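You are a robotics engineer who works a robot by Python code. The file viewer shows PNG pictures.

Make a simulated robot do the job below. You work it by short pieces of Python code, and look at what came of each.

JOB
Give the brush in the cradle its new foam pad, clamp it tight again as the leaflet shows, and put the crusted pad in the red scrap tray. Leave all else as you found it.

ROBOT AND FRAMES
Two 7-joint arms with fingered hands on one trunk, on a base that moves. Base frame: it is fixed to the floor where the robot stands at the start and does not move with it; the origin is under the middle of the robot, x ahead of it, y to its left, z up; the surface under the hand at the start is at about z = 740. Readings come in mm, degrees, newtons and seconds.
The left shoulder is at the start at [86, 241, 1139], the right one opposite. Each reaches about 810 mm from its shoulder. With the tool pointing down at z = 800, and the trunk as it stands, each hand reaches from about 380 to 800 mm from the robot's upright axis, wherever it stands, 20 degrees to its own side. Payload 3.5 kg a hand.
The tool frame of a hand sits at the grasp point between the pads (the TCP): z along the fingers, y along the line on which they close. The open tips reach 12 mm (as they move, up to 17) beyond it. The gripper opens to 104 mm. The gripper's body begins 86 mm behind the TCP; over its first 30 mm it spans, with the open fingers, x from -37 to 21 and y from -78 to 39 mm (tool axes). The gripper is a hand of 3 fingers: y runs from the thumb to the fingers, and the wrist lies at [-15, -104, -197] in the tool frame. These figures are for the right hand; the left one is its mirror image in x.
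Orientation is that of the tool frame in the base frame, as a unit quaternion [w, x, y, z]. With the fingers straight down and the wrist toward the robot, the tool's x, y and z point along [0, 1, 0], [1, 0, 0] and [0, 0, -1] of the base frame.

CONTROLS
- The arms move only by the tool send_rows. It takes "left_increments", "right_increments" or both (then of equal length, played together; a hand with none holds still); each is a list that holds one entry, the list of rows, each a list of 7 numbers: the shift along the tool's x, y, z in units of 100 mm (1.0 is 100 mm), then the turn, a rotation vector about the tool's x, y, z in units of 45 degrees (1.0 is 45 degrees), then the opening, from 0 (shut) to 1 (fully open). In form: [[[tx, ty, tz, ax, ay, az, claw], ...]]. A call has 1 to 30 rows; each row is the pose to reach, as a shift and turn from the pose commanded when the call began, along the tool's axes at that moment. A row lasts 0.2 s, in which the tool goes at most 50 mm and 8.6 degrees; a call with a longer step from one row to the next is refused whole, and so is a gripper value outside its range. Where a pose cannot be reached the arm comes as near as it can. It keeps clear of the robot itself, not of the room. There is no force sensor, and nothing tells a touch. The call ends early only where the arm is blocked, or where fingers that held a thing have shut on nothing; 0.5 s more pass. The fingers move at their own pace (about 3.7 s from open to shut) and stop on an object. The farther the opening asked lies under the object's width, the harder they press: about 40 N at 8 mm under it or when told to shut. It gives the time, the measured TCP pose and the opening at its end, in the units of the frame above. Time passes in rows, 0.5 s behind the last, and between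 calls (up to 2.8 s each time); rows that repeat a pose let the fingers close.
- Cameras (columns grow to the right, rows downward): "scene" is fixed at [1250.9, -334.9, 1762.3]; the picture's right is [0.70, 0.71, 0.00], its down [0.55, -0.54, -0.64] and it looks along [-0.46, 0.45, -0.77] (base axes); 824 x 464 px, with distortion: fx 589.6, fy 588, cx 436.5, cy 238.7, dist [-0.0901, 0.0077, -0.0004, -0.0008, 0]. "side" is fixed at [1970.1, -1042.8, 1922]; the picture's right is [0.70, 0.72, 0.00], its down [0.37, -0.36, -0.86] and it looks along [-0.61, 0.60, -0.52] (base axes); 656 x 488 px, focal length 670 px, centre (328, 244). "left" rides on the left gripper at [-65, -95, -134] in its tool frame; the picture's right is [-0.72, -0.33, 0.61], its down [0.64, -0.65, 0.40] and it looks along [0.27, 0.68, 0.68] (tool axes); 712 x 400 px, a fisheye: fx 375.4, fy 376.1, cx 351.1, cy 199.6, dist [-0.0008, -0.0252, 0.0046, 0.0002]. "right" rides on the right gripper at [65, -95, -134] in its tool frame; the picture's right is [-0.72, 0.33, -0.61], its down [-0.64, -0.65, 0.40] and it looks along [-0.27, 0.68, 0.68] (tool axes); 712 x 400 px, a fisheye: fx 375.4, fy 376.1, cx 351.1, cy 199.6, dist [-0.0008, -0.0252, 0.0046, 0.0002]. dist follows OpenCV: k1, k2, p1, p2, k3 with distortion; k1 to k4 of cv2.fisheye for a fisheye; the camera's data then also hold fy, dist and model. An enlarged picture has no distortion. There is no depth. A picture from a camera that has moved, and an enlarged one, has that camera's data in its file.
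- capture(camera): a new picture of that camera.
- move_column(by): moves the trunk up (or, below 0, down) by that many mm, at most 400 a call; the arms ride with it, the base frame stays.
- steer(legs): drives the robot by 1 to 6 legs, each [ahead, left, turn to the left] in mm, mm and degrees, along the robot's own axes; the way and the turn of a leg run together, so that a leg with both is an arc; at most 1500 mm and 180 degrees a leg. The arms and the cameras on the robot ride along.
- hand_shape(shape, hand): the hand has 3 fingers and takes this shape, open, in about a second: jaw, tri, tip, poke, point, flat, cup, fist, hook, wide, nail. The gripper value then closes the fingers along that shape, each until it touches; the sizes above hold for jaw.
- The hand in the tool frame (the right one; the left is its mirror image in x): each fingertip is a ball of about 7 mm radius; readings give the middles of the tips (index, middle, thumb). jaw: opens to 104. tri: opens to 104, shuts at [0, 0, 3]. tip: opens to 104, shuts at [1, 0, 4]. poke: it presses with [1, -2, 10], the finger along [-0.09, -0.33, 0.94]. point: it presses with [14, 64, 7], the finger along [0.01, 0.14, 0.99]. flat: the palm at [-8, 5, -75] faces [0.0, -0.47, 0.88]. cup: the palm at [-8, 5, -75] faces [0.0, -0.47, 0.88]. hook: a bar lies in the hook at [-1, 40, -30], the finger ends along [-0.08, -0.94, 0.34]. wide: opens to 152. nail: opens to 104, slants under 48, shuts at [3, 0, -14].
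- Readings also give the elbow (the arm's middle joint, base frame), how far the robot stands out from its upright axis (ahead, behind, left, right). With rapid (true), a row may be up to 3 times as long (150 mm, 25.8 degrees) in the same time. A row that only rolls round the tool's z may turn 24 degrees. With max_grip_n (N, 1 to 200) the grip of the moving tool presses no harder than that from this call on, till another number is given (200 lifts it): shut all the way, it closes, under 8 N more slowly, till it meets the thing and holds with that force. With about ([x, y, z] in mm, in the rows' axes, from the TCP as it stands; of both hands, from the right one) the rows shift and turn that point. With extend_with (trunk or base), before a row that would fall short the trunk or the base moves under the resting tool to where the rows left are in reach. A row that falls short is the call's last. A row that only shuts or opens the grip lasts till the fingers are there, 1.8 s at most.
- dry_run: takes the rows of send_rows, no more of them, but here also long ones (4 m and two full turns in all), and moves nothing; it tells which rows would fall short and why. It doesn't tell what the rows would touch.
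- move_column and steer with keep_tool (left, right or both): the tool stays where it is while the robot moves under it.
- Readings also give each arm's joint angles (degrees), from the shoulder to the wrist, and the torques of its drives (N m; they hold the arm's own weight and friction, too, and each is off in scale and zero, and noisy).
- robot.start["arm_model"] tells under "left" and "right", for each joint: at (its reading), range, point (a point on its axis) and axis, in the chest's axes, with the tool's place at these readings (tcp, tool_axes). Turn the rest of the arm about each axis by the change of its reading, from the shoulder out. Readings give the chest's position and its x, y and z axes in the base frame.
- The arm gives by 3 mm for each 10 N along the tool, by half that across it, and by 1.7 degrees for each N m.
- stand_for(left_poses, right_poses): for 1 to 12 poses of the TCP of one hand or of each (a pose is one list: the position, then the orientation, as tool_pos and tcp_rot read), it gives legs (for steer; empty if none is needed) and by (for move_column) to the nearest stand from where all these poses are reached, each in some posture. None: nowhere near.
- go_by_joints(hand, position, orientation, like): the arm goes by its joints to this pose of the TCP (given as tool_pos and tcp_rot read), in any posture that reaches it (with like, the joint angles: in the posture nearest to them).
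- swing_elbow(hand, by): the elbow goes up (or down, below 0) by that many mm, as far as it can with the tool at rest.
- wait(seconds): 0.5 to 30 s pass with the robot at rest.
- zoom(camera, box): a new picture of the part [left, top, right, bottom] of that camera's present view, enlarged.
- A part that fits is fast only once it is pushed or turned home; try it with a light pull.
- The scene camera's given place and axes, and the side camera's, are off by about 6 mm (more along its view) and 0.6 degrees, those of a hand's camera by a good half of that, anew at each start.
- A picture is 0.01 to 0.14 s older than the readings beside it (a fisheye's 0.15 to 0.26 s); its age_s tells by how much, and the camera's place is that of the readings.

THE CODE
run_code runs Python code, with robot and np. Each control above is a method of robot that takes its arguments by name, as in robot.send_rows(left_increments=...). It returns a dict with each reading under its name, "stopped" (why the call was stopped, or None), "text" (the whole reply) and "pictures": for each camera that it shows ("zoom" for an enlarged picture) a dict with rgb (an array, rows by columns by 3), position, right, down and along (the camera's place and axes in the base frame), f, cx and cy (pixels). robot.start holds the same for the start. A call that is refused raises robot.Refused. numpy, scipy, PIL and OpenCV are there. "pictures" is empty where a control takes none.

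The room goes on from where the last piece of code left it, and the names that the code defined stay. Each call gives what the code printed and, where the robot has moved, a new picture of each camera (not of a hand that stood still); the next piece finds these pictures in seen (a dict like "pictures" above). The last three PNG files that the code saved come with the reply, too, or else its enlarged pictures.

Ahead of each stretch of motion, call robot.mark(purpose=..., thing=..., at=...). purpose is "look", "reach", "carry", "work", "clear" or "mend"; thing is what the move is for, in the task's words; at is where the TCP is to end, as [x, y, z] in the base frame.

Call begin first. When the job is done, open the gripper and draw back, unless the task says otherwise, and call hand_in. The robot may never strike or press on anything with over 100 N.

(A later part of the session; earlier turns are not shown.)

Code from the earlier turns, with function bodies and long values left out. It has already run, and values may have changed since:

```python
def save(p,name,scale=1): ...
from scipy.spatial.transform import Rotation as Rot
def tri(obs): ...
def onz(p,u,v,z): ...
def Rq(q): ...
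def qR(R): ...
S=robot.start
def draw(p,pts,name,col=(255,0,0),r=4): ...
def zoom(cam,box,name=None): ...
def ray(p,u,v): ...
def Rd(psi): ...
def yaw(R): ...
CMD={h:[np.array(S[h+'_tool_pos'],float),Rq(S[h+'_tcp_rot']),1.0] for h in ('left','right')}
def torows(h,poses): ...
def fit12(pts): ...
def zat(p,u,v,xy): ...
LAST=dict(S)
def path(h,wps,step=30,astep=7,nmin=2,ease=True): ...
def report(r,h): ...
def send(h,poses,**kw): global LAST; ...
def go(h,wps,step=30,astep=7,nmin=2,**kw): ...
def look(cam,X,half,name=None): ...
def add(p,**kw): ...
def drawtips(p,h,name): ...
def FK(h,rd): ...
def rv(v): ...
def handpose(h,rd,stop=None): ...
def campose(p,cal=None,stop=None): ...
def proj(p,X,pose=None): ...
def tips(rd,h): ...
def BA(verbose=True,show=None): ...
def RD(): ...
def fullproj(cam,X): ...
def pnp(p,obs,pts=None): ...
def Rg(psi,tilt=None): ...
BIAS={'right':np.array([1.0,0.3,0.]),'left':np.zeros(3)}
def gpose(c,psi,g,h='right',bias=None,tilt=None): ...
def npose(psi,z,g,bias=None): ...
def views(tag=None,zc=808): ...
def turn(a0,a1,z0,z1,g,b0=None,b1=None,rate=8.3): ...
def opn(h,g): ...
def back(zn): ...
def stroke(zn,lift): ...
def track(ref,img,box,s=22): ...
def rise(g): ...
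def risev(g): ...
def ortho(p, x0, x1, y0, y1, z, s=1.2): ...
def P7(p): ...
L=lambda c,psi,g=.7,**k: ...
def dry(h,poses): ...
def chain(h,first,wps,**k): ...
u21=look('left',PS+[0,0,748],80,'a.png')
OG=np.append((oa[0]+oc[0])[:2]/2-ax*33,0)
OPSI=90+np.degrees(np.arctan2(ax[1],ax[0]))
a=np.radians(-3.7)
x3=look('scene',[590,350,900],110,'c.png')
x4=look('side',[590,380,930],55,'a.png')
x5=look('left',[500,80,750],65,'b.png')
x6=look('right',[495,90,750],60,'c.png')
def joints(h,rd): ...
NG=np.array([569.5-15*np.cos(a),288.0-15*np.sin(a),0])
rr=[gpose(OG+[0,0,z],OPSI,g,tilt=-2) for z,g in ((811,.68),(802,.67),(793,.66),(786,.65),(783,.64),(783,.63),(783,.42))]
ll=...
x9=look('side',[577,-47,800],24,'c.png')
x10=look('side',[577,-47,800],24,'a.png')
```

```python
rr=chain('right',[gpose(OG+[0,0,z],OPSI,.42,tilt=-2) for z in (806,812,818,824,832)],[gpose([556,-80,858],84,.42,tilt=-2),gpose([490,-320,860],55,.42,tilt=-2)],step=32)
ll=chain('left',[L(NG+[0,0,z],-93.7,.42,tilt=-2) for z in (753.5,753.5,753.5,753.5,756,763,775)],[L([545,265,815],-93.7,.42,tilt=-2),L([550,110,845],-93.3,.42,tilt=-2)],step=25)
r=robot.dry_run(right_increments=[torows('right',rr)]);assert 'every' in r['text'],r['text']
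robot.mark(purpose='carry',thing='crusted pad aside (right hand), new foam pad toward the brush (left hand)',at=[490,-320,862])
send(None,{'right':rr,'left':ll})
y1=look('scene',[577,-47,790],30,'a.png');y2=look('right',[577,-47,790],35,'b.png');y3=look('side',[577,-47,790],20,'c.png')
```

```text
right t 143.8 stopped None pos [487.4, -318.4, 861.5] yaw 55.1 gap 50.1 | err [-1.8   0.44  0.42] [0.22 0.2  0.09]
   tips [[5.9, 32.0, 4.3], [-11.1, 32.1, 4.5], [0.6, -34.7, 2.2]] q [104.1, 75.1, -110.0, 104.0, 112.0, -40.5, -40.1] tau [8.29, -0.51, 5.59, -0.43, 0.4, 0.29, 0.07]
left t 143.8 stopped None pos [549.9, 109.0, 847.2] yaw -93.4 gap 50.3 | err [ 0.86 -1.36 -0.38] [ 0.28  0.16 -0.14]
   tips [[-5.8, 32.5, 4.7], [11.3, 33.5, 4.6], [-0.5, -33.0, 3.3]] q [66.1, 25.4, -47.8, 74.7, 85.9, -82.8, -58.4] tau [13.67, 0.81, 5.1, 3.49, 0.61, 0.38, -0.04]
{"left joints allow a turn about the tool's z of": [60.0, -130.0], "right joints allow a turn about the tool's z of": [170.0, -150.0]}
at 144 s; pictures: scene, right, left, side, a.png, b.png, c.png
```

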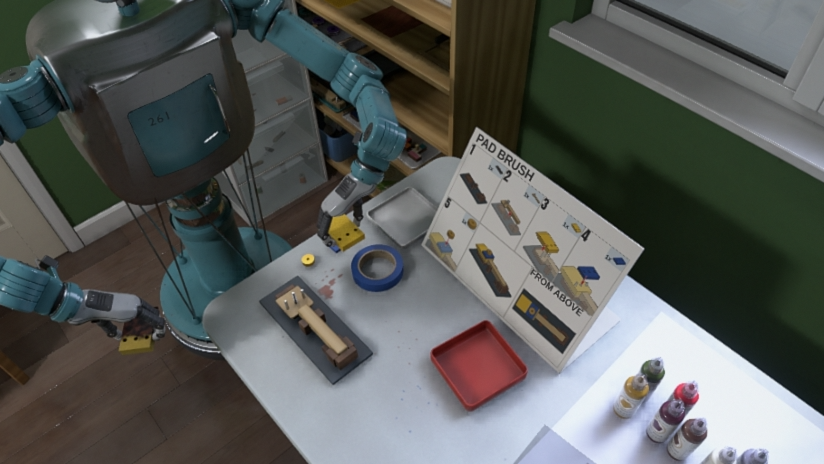

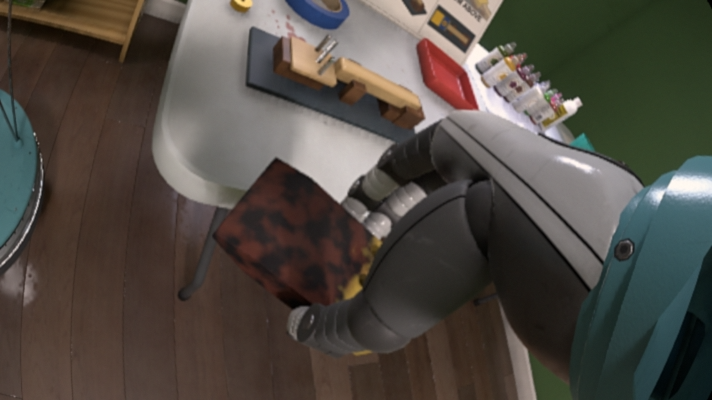

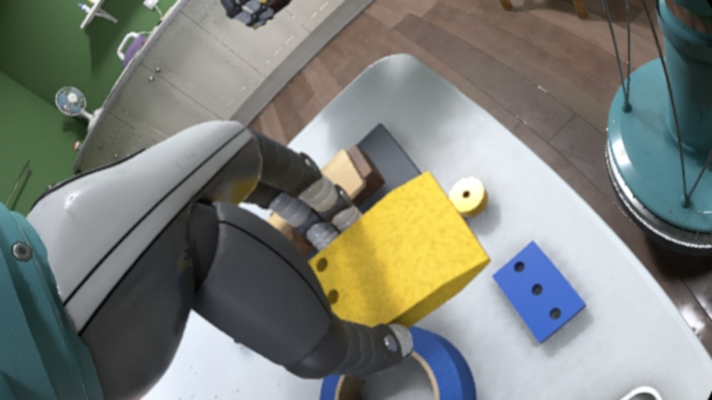

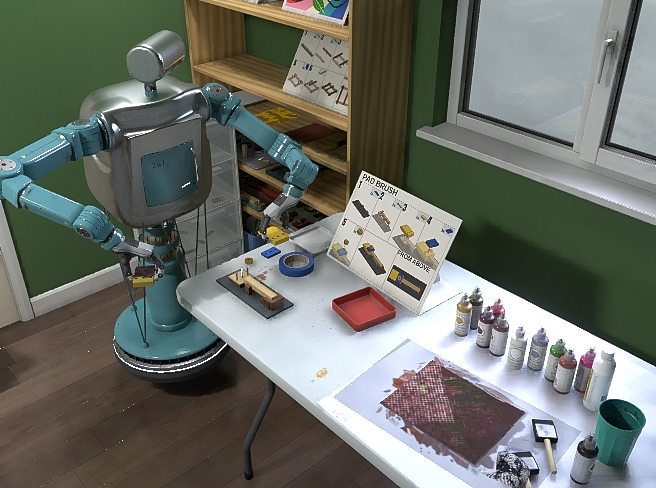

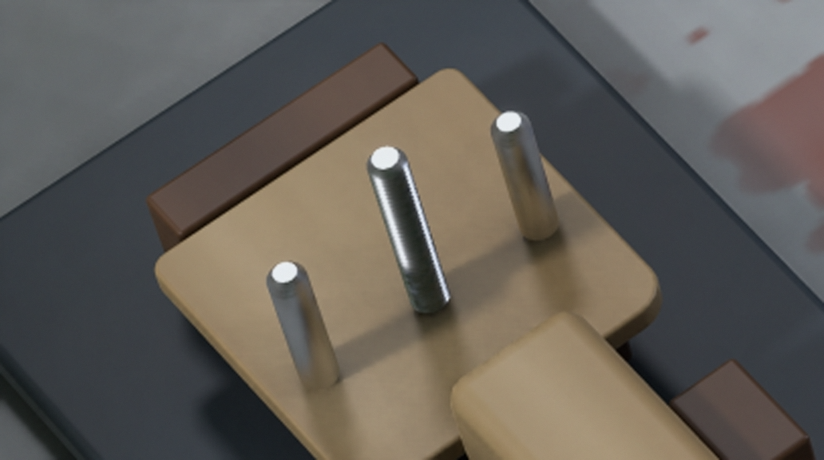

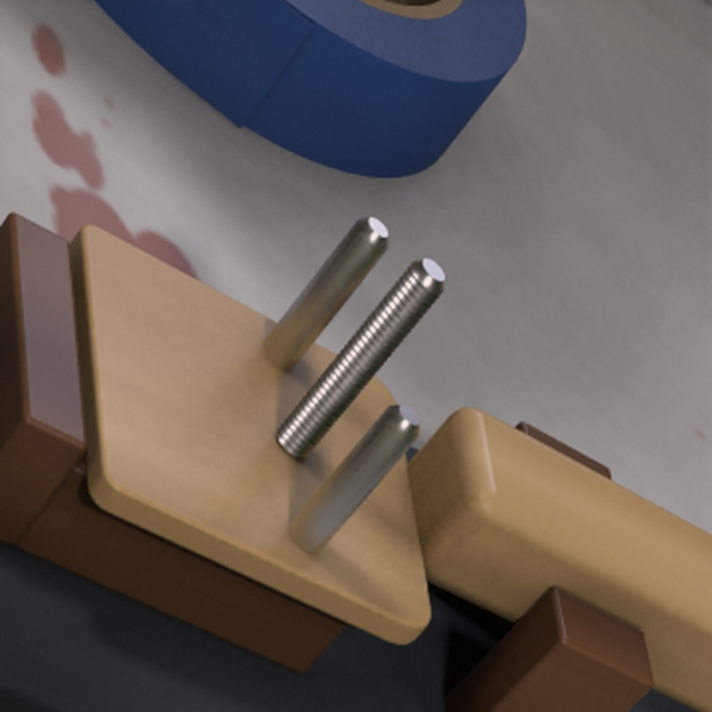

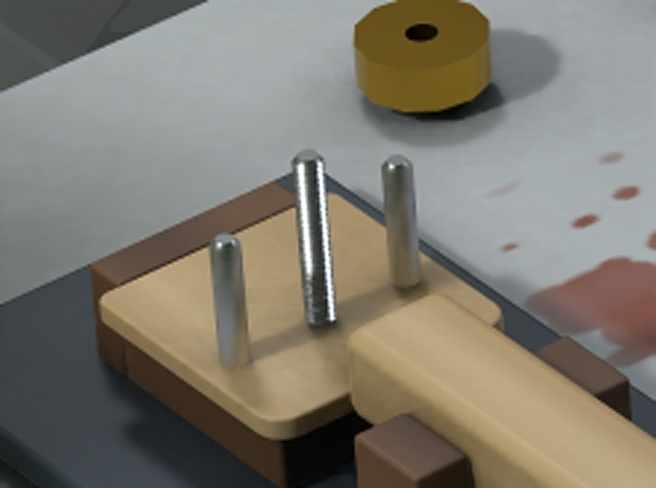

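```python
y4=look('right',[530,20,750],70,'a.png');y5=look('scene',[565,108,850],36,'b.png');y6=look('left',[545,108,850],125,'c.png');y7=look('side',[565,108,850],20)
```

```text
at 144 s; pictures: a.png, b.png, c.png
```

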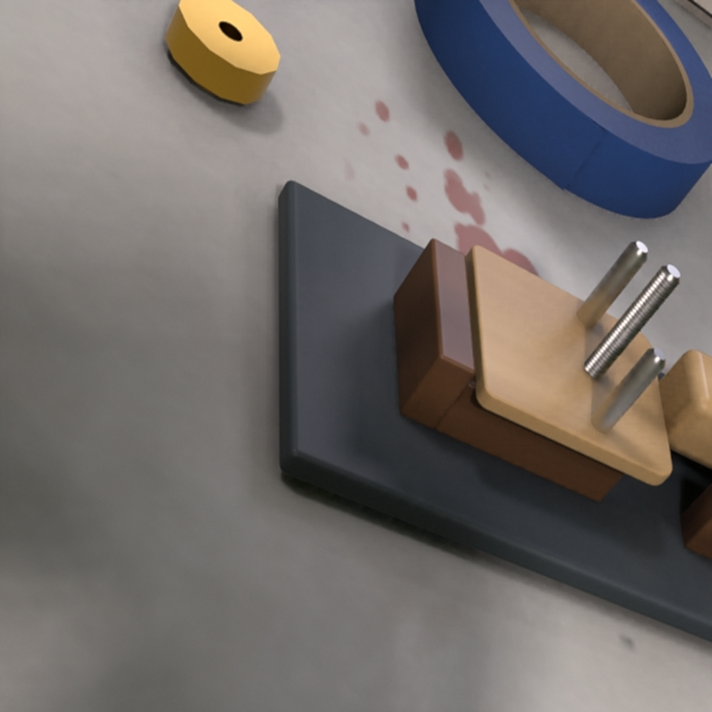

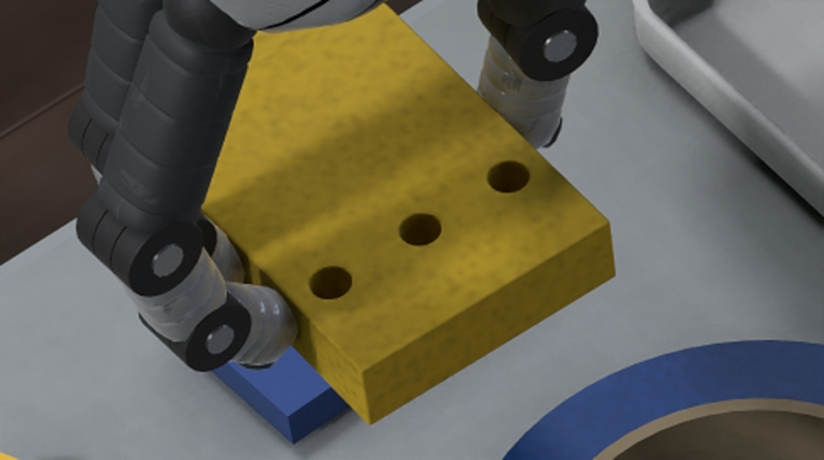

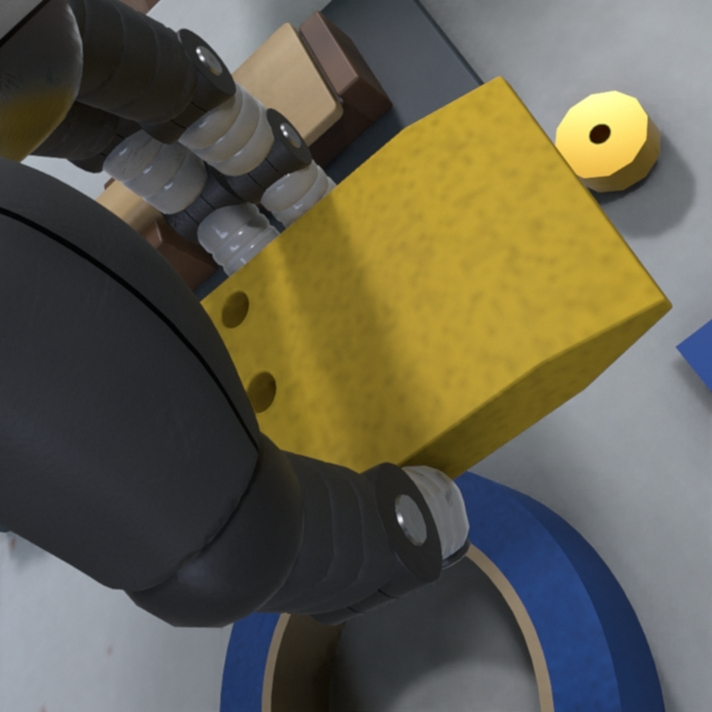

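```python
add(y4,nutT=(231,31),spot1=(402,162),spot2=(411,193),spot3=(382,111))
add(y2,sL=(377,227),sC=(433,269),sR=(408,415));add(y1,sL=(509,121),sC=(385,157),sR=(285,272));add(y3,sL=(396,161),sC=(307,156),sR=(225,239),nutT=(421,32))
add(y6,nutT=(599,133),tb=(676,347),a1=(235,309),a2=(261,392));add(y5,a1=(330,282),a2=(420,229))
P=BA(show=['sL','sC','sR','a1','a2','nutT','spot1','tb'])
RRD=y2['rd']
zt_=(P['a1'][2]+P['a2'][2])/2
H=np.array([onz(y5,u,v,zt_) for u,v in ((330,282),(420,229),(508,176),(363,371),(608,222))]);print(H)
hy=np.degrees(np.arctan2(*(H[2]-H[0]+H[4]-H[3])[1::-1]));py=np.degrees(np.arctan2(*(P['sL']-P['sR'])[1::-1]));print('yaw holes',hy,'pins',py)
print('pin bases',zat(y2,294,443,P['sC'][:2]),zat(y1,430,297,P['sC'][:2]),'pad bottom',zat(y5,371,425,H[3][:2]))
t,R=handpose('left',LAST);print(t-CMD['left'][0],yaw(R))
HOLE=CMD['left'][1].T@(H[:3].mean(0)-CMD['left'][0]);print('holes in cmd frame',HOLE)
```

```text
scene [ 5.21 -8.48 -2.64  0.28  0.73  0.55] [2.47 2.63 1.91 0.11 0.11 0.1 ]
side [-1.07  1.7  -4.06 -0.06 -0.   -0.09] [3.48 3.57 4.19 0.09 0.09 0.12]
right [ 3.06  2.06 -7.37 -0.05 -0.03 -0.03] [0.53 0.54 0.59 0.11 0.11 0.1 ]
left [-0.72 -4.34  1.93 -0.1  -0.31 -0.17] [0.66 0.58 0.63 0.12 0.14 0.12]
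('left', 0.0) [0.25 0.13 0.01 0.04 0.01 0.13]
('left', 121.6) [ 0.09  1.63  0.26 -0.01 -0.03  0.41]
('left', 124.2) [-1.19 -0.28 -0.25 -0.03  0.   -0.01]
('left', 126.2) [ 0.73  0.77 -0.14  0.06 -0.   -0.09]
('left', 133.4) [ 0.84 -1.16  0.07 -0.03 -0.01  0.06]
('left', 135.9) [ 0.52 -0.6  -0.   -0.19 -0.05 -0.14]
('left', 143.8) [-1.17  0.9  -0.17  0.19 -0.02 -0.09]
('right', 0.0) [-0.62 -0.49  0.31  0.09  0.11  0.04]
('right', 2.1) [-0.24  0.07  0.35 -0.08  0.08  0.19]
('right', 3.8) [ 0.15 -1.31 -0.09  0.04 -0.01  0.1 ]
('right', 5.1) [-0.1   0.5  -0.17 -0.05  0.01 -0.04]
('right', 121.6) [ 0.11  0.55 -0.06  0.04  0.03 -0.07]
('right', 135.9) [-0.12  0.41  0.18 -0.02 -0.04  0.03]
('right', 143.8) [ 0.19 -0.41 -0.54  0.12 -0.03 -0.27]
spot1 [545.39  50.27 741.53] [0.32 0.36 0.49] sc0.01 si0.39 ri0.19 si0.04 le0.08 sc0.13 ri0.13 le0.09 ri0.07
nutT [487.3   45.72 754.72] [0.32 0.37 0.47] si0.12 le0.05 sc0.15 ri0.02 le0.06 ri0.07 ri0.11 si0.12 le0.06
tb [509.78 105.87 749.49] [0.35 0.42 0.5 ] le0.10 ri0.12 le0.11 le0.10
sL [577.56 -28.45 800.38] [0.33 0.37 0.5 ] ri0.22 sc0.06 si0.25
sC [576.76 -48.45 810.36] [0.35 0.38 0.51] ri0.35 sc0.08 si0.31
sR [575.95 -68.31 800.04] [0.4  0.39 0.55] ri0.52 sc0.11 si0.11
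a1 [563.93  88.4  850.5 ] [0.41 0.43 0.53] le0.02 sc0.02
a2 [565.52 108.39 850.26] [0.43 0.44 0.54] le0.03 sc0.05
['scr0 1.7', 'scr1 1.0', 'scr2 1.1', 'scl0 0.9', 'scl1 0.1', 'scl2 0.6', 'sir0 2.5', 'sir1 0.9', 'sir2 1.3', 'sil2 1.2', 'sil0 0.6', 'sil1 0.7', 'rir0 0.5', 'rir1 1.6', 'lel0 0.3', 'lel1 0.5', 'rir2 4.3', 'scr2 0.7', 'scr2 2.4', 'sir2 2.1', 'rir0 0.8', 'rir1 0.4', 'rir2 3.3', 'lel0 0.6', 'lel1 1.0', 'scl2 1.0', 'scl1 0.9']
[[563.83  88.44 850.38]
 [565.59 108.29 850.38]
 [567.1  128.16 850.38]
 [584.53  79.23 850.38]
 [588.83 133.88 850.38]]
yaw holes 85.41053657417272 pins 87.69338968236929
pin bases [577.25 -48.77 774.15] [576.77 -48.42 773.47] pad bottom [584.35  78.92 834.97]
[-0.3  -0.47 -0.56] -93.53041838477446
holes in cmd frame [16.56  1.21 -2.76]
at 144 s; pictures: none, as the robot has not moved
```

```python
def hp(c,psi,g,tilt=-2,lean=0):
    R=Rg(psi,tilt)@rv([0,lean,0]);return (np.array(c,float)-R@HOLE,R,g)
ST=np.array([576.76,-48.4,0])
robot.mark(purpose='carry',thing='new foam pad, onto the pins',at=[float(v) for v in hp(ST+[0,0,789.5],-91,0)[0]])
go('left',[hp([575,-25,848],-91.3,.42),hp(ST+[0,0,832],-91,.42)],step=22)
y8=look('scene',[577,-47,820],36,'a.png');y9=look('right',[570,-47,815],42,'b.png');y9['rd']=RRD;y10=look('side',[577,-47,812],20,'c.png')
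print(LAST['right_tool_pos'],LAST['chest position'],RRD['chest position'])
```

```text
left t 146.1 stopped None pos [560.0, -46.4, 827.1] yaw -90.8 gap 50.3 | err [-0.22  0.6  -2.1 ] [-0.29 -0.13  0.2 ]
   tips [[-5.8, 32.5, 4.7], [11.3, 33.5, 4.6], [-0.5, -33.0, 3.3]] q [69.7, 3.3, -53.5, 58.7, 75.8, -73.0, -51.6] tau [13.91, -2.14, 4.33, 4.05, 0.51, 0.48, -0.05]
{"left joints allow a turn about the tool's z of": [20.0, -150.0]}
[487.4, -318.3, 861.6] [66.5, -0.3, 1143.4] [66.6, -0.3, 1143.4]
at 146 s; pictures: scene, left, side, a.png, b.png, c.png
```

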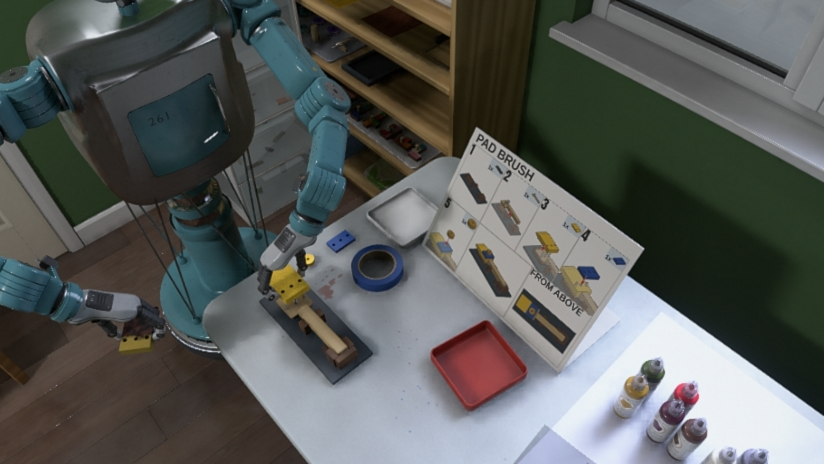

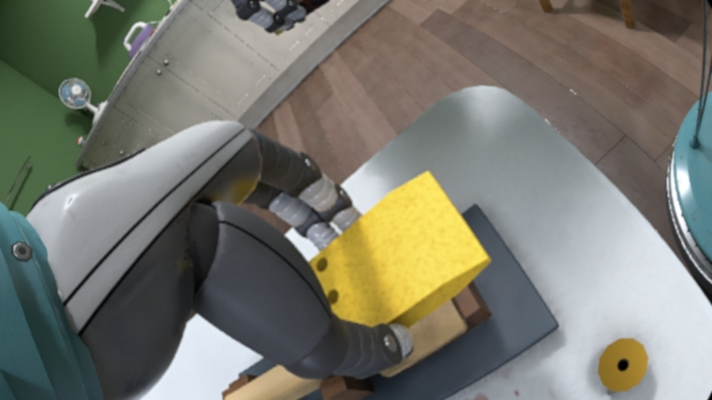

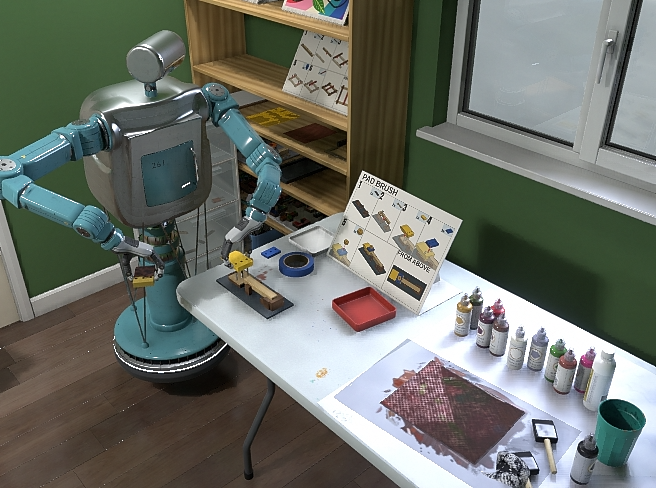

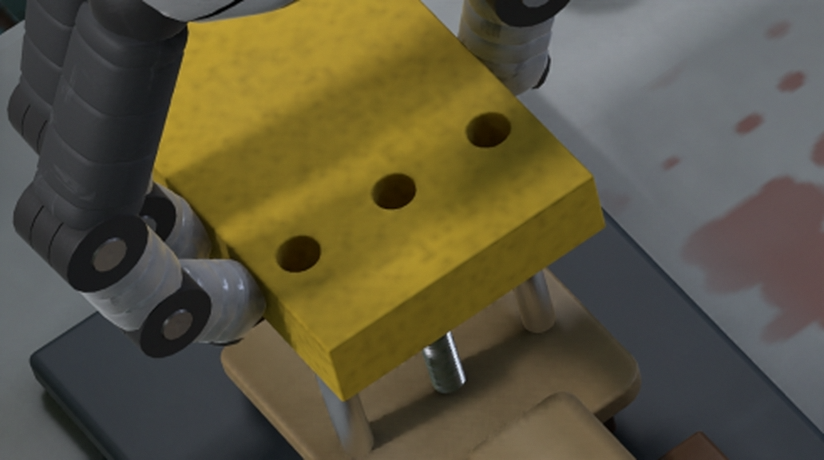

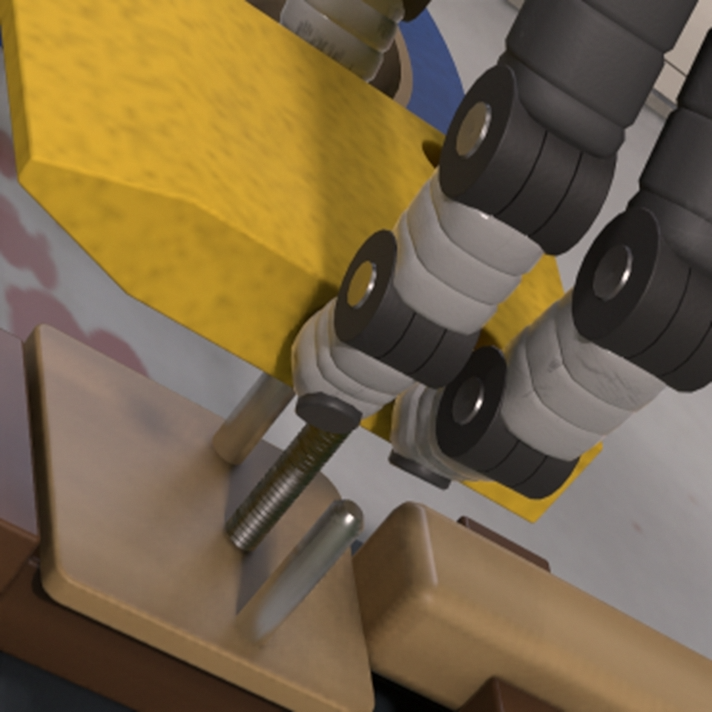

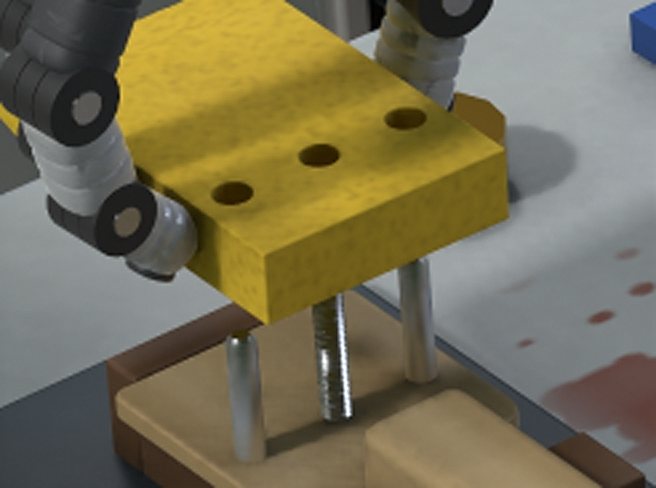

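```python
y11=look('left',[540,-30,800],165,'a.png');y12=look('left',[570,-55,830],45,'b.png');y13=look('left',[510,35,748],90,'c.png')
print(proj(y9,P['sR']),proj(y10,P['sR']))
for o in ([(y8,297,253),(y10,232,193)],[(y8,393,191),(y10,319,155)],[(y8,488,129),(y10,405,118)],[(y8,331,350),(y10,266,253),(y9,604,446)],[(y8,593,177),(y10,504,147)],[(y8,343,402),(y10,270,324),(y9,534,522)]): print(tri(o))
```

```text
[345.53 510.67] [240.45 334.79]
(array([575.26, -67.23, 831.1 ]), array([0.15, 0.15]))
(array([576.19, -47.38, 831.06]), array([0.1, 0.1]))
(array([576.64, -27.19, 830.53]), array([0.04, 0.04]))
(array([597.19, -75.65, 832.53]), array([0.02, 0.64, 0.65]))
(array([598.7 , -20.75, 831.23]), array([0.13, 0.13]))
(array([596.92, -76.19, 816.89]), array([0.3 , 0.63, 0.72]))
at 146 s; pictures: a.png, b.png, c.png
```

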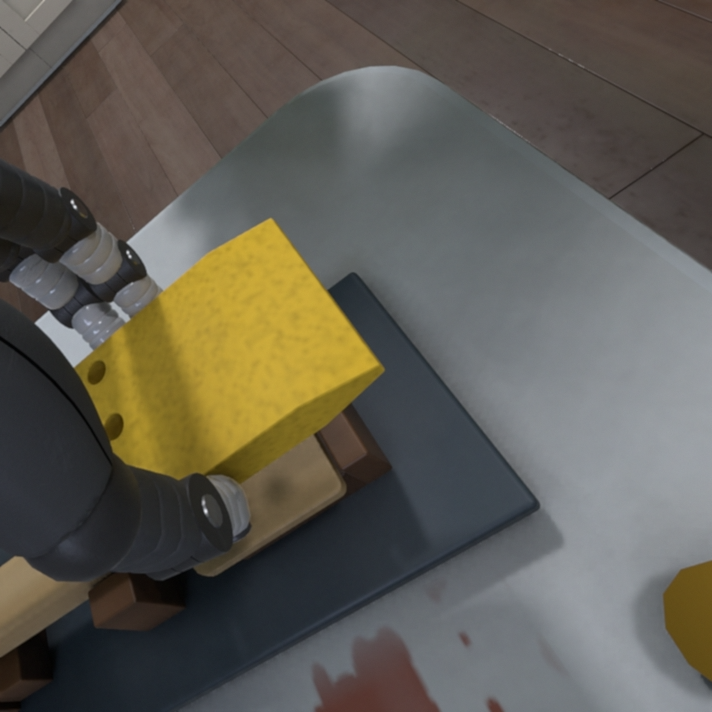

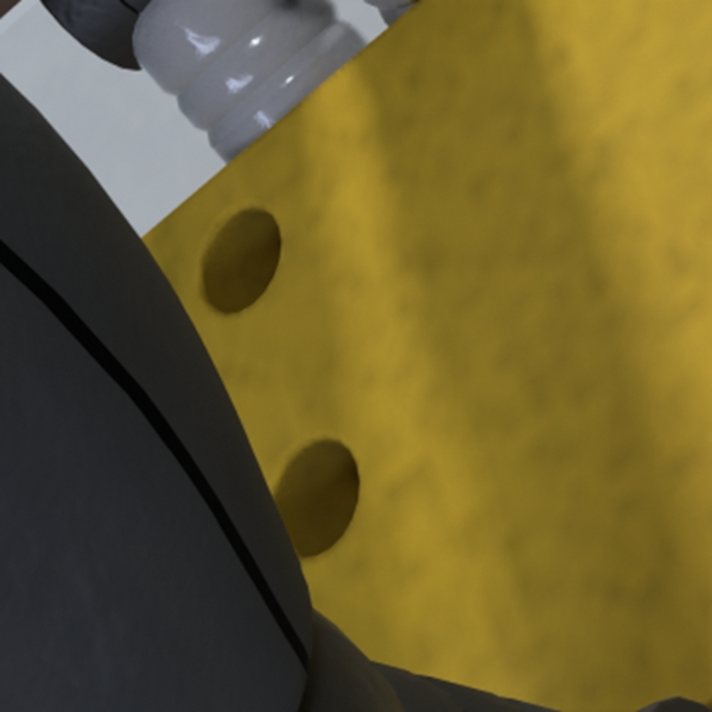

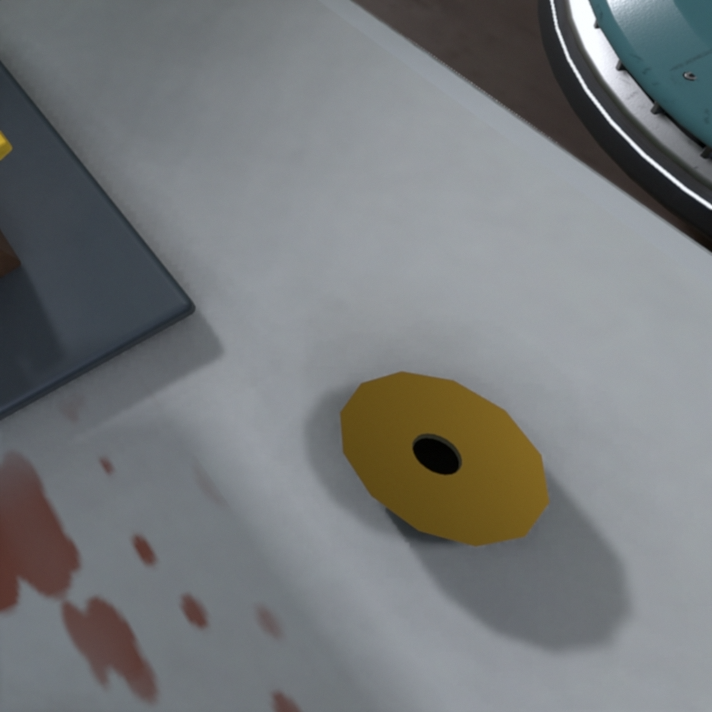

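```python
add(y13,nutT=(437,454),spot1=(194,611),spot2=(145,549))
add(y12,b1=(241,260),b2=(317,497));add(y8,b1=(297,253),b2=(393,191),bc=(331,350),bd=(343,402));add(y10,b1=(232,193),b2=(319,155),bc=(266,253),bd=(270,324))
add(y9,bc=(604,446),bd=(534,522),bt=(29,160),sR=(351,511));add(y11,bt=(270,218))
P=BA(show=['sL','sC','sR','b1','b2','bc','bd','bt'])
t,R=handpose('left',LAST);print(t-CMD['left'][0],yaw(R),Rot.from_matrix(R@CMD['left'][1].T).as_rotvec(degrees=True))
zt_=(P['b1'][2]+P['b2'][2])/2
H=np.array([onz(y8,u,v,zt_) for u,v in ((297,253),(393,191),(488,129))]);print(H,H.mean(0),np.degrees(np.arctan2(*(H[2]-H[0])[1::-1])))
```

```text
scene [ 6.13 -8.41 -1.74  0.28  0.68  0.58] [2.36 2.55 1.88 0.11 0.1  0.1 ]
side [ 0.35 -1.82 -4.28 -0.16 -0.04 -0.08] [3.28 3.49 4.13 0.09 0.09 0.12]
right [ 3.16  2.09 -7.12 -0.05 -0.05 -0.03] [0.52 0.54 0.58 0.11 0.11 0.1 ]
left [-0.77 -4.37  2.24 -0.07 -0.34 -0.14] [0.62 0.52 0.59 0.11 0.13 0.11]
('left', 0.0) [ 0.36 -0.11 -0.09 -0.02  0.03  0.09]
('left', 121.6) [-0.    1.66  0.22 -0.02  0.02  0.43]
('left', 124.2) [-1.22 -0.1  -0.28 -0.04  0.01 -0.  ]
('left', 126.2) [ 0.73  0.9  -0.18  0.06 -0.   -0.09]
('left', 133.4) [ 0.87 -1.15 -0.01 -0.03 -0.01  0.06]
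('left', 135.9) [ 0.53 -0.69  0.04 -0.17 -0.02 -0.13]
('left', 143.8) [-1.23  1.01 -0.65  0.11  0.02 -0.03]
('left', 146.1) [ 0.   -0.64  0.64  0.02 -0.06 -0.06]
('right', 0.0) [-0.61 -0.48  0.26  0.06  0.12  0.02]
('right', 2.1) [-0.23  0.1   0.36 -0.09  0.09  0.19]
('right', 3.8) [ 0.16 -1.27 -0.03  0.04 -0.    0.1 ]
('right', 5.1) [-0.09  0.53 -0.1  -0.05  0.01 -0.04]
('right', 121.6) [ 0.11  0.75  0.05  0.01  0.01 -0.07]
('right', 135.9) [-0.15  0.4   0.26 -0.03 -0.04  0.02]
('right', 143.8) [ 0.34 -0.78 -0.73  0.2   0.04 -0.25]
sL [577.77 -28.65 800.55] [0.32 0.36 0.48] ri0.06 sc0.25 si0.05
sC [577.06 -48.7  810.59] [0.32 0.37 0.48] ri0.06 sc0.29 si0.07
sR [576.48 -68.71 800.48] [0.33 0.37 0.48] ri0.18 sc0.38 si0.22 ri0.21
b1 [575.97 -67.51 831.99] [0.35 0.37 0.49] le0.05 sc0.21 si0.15
b2 [576.49 -47.52 831.56] [0.35 0.37 0.48] le0.00 sc0.06 si0.07
bc [597.24 -75.64 832.84] [0.35 0.37 0.5 ] sc0.11 si0.60 ri0.17
bd [596.91 -76.17 817.2 ] [0.35 0.38 0.51] sc0.33 si0.64 ri0.25
bt [506.13 -73.12 827.14] [0.32 0.42 0.47] ri0.01 le0.01
['scr0 1.8', 'scr1 1.0', 'scr2 1.1', 'scl0 0.8', 'scl1 0.2', 'scl2 0.6', 'sir0 2.1', 'sir1 0.6', 'sir2 1.1', 'sil2 1.5', 'sil0 0.7', 'sil1 0.8', 'rir0 0.4', 'rir1 1.6', 'lel0 0.5', 'lel1 0.3', 'rir2 4.2', 'scr2 0.8', 'scr2 2.3', 'sir2 2.1', 'rir0 0.9', 'rir1 0.4', 'rir2 3.3', 'lel0 0.4', 'lel1 0.9', 'scl2 1.2', 'scl1 1.0']
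[-0.22 -0.04 -1.46] -90.86692260714106 [-0.27 -0.19  0.14]
[[575.57 -67.44 831.78]
 [576.58 -47.6  831.78]
 [577.48 -27.58 831.78]] [576.54 -47.54 831.78] 87.25316391910506
at 146 s; pictures: none, as the robot has not moved
```

```python
ST2=ST+[0.5,-1.15,0]
send('left',[hp(ST2+[0,0,z],-90.7,.42,-1.2) for z in (831,829,826,822,818,814,810)])
y14=look('scene',[577,-47,800],36,'a.png');y15=look('right',[570,-47,795],42,'b.png');y15['rd']=RRD;y16=look('side',[577,-47,790],20,'c.png')
print(track(y3,y16,(400,330,560,450)))
```

```text
left t 147.9 stopped None pos [559.7, -48.4, 805.4] yaw -90.9 gap 50.9 | err [-1.01 -0.21 -1.82] [ 0.05 -0.01 -0.22]
   tips [[-5.8, 32.5, 4.7], [9.2, 32.9, 2.8], [-1.6, -32.7, 3.0]] q [69.8, 2.3, -56.5, 55.0, 76.8, -70.3, -53.5] tau [13.97, -2.42, 4.11, 4.04, 0.51, 0.37, -0.01]
{"left joints allow a turn about the tool's z of": [20.0, -150.0]}
(array([10.62, 10.27], dtype=float32), 0.9464713931083679)
at 148 s; pictures: scene, left, side, a.png, b.png, c.png
```

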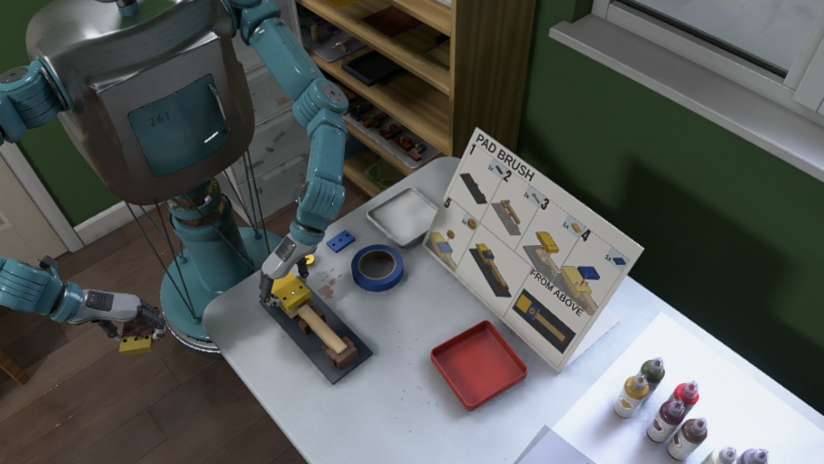

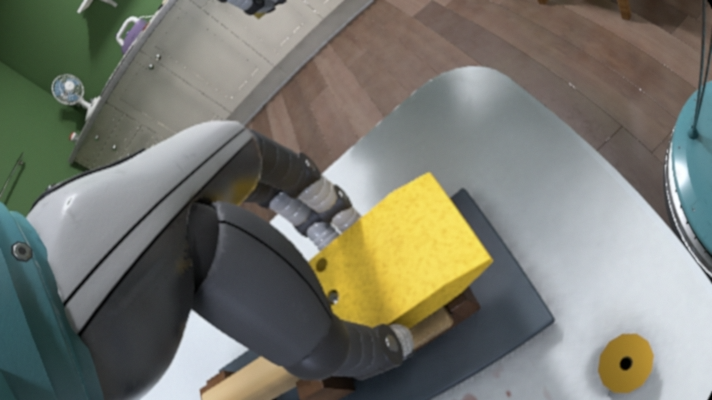

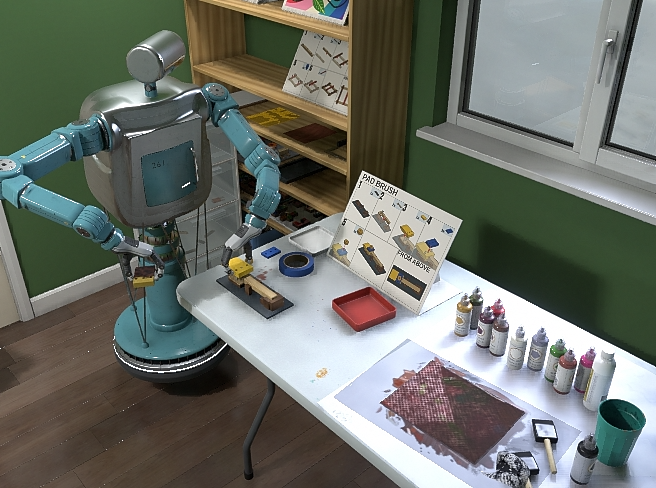

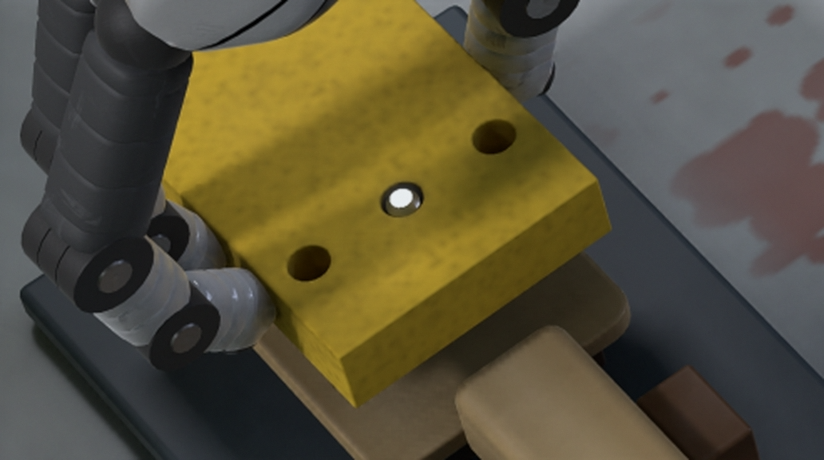

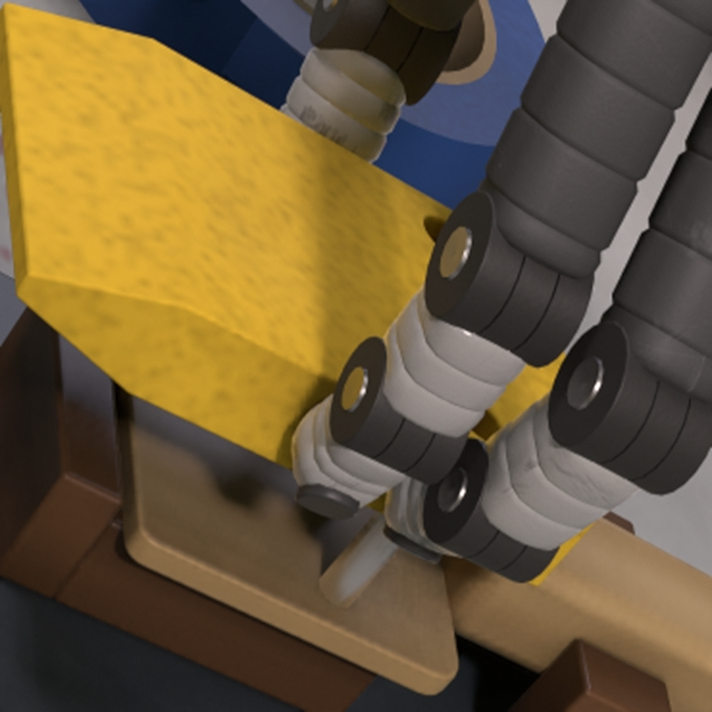

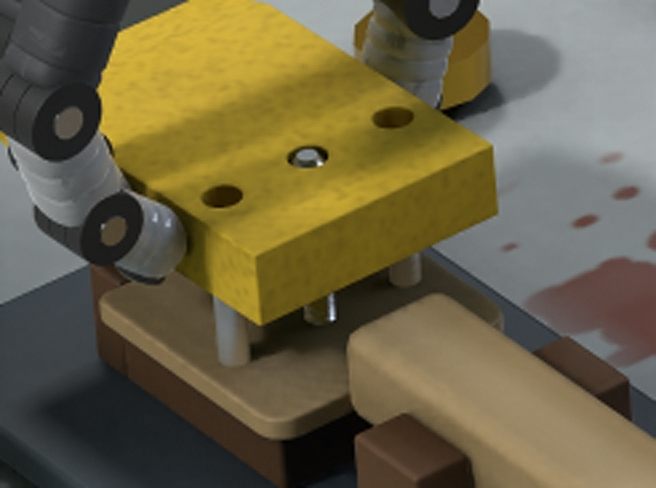

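```python
send('left',[hp(ST2+[0,0,z],-90.7,.42,-1.2) for z in (807,802,797,793,790,788.3)])
y17=look('scene',[577,-47,800],36,'a.png');y18=look('right',[560,-47,785],45,'b.png');y18['rd']=RRD;y19=look('side',[577,-47,790],20,'c.png')
```

```text
left t 149.5 stopped None pos [561.7, -47.8, 785.9] yaw -90.8 gap 51.4 | err [0.99 0.39 0.38] [ 0.05 -0.01 -0.1 ]
   tips [[-5.8, 32.5, 4.7], [10.2, 34.6, 2.6], [-1.6, -32.7, 3.0]] q [68.5, 1.2, -56.4, 51.4, 76.6, -68.6, -56.8] tau [13.91, -1.38, 3.61, 3.79, 0.21, 0.55, -0.05]
{"left joints allow a turn about the tool's z of": [10.0, -140.0]}
at 150 s; pictures: scene, left, side, a.png, b.png, c.png
```

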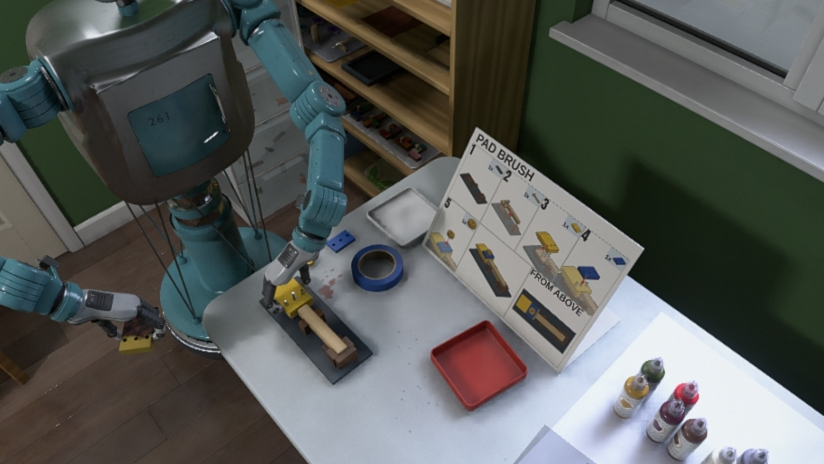

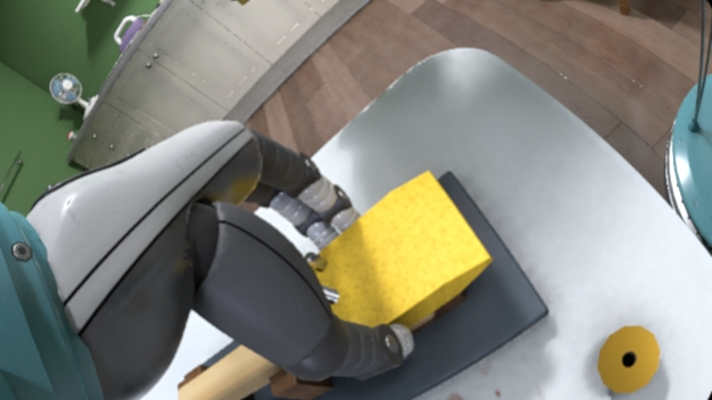

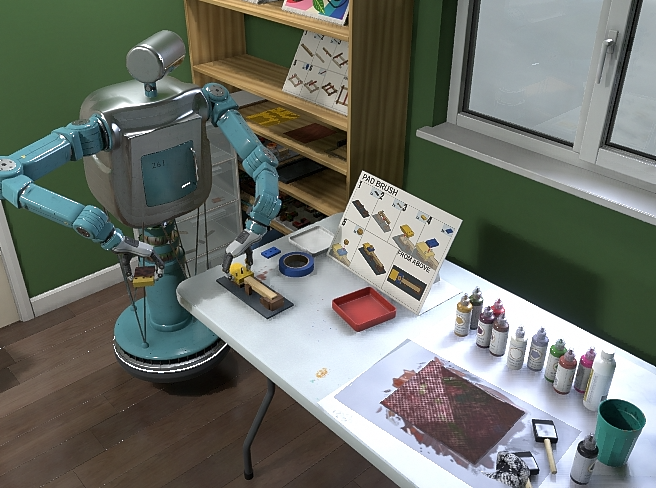

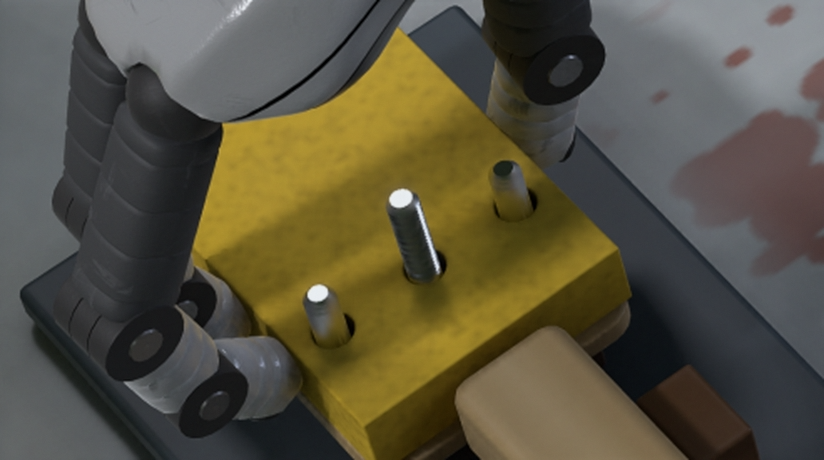

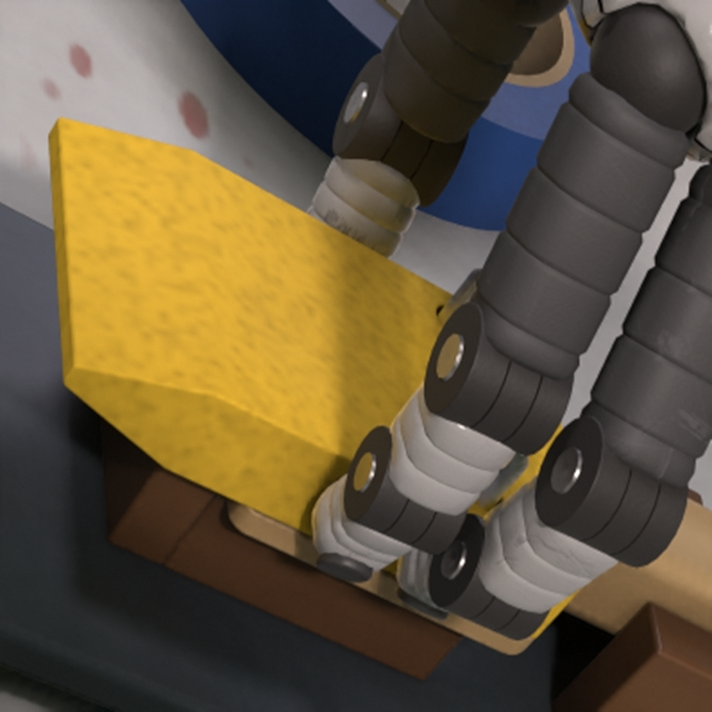

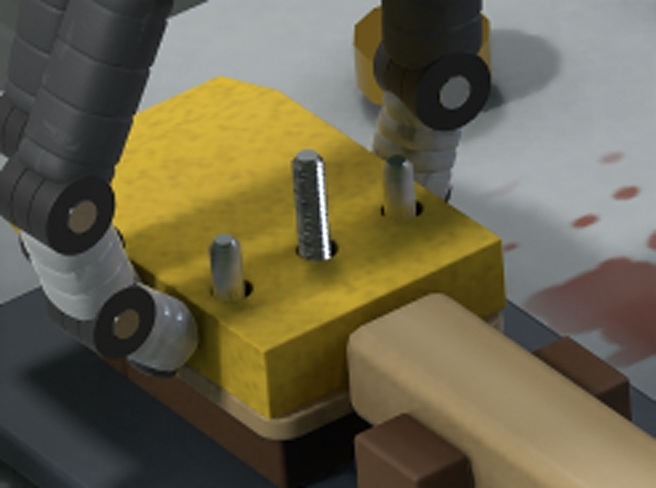

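```python
print(tri([(y17,365,428),(y19,266,353)]),tri([(y17,619,248),(y19,500,241)]))
robot.mark(purpose='clear',thing='new foam pad',at=[561,-48,830])
send('left',[hp(ST2+[0,0,z],-90.7,g,-1.2) for z,g in ((789,.44),(789,.67),(797,.68),(812,.68),(830,.68))])
BIAS['left']=np.array([-.3,-.3,0]);PT=np.array([492.15,134.2,0])
robot.mark(purpose='reach',thing='blue clamp plate',at=[491,135,751])
rows=path('left',[L([545,-10,842],-90.7,.68,tilt=-1),L([497,120,800],-90.7,.68,tilt=-1),L(PT+[0,0,764],-90.7,.66,tilt=-1)],step=25)+[L(PT+[0,0,757],-90.7,.66,tilt=-1)]
send('left',rows)
p1=look('left',PT+[0,0,750],95,'a.png');p2=look('side',PT+[0,0,750],22,'b.png');p3=look('scene',[570,-47,795],36,'c.png');p4=look('right',[570,-47,795],42);p4['rd']=RRD;p5=look('side',[577,-47,790],20)
```

```text
(array([598.28, -76.83, 789.33]), array([0.1, 0.1])) (array([598.56, -20.88, 788.51]), array([0.09, 0.09]))
left t 151.8 stopped None pos [560.0, -47.7, 826.3] yaw -90.8 gap 71.0 | err [-0.71  0.49 -0.92] [-0.06 -0.12 -0.1 ]
   tips [[-5.8, 41.7, 3.7], [11.2, 42.3, 4.1], [0.8, -44.7, 3.1]] q [71.1, 2.9, -55.4, 57.3, 76.6, -72.5, -51.3] tau [14.69, -2.8, 4.31, 3.57, 0.61, 0.31, -0.06]
{"left joints allow a turn about the tool's z of": [20.0, -150.0]}
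left t 154.7 stopped None pos [490.4, 136.3, 759.4] yaw -90.8 gap 69.6 | err [-0.16  1.84 -0.19] [ 0.2   0.11 -0.1 ]
   tips [[-5.8, 41.7, 3.7], [10.3, 41.0, 4.0], [-0.5, -42.4, 3.2]] q [51.7, 34.6, -49.9, 87.3, 82.7, -72.0, -57.7] tau [11.55, 1.94, 5.05, 3.8, 0.47, 0.3, 0.0]
{"left joints allow a turn about the tool's z of": [130.0, -160.0]}
at 155 s; pictures: scene, left, side, a.png, b.png, c.png
```

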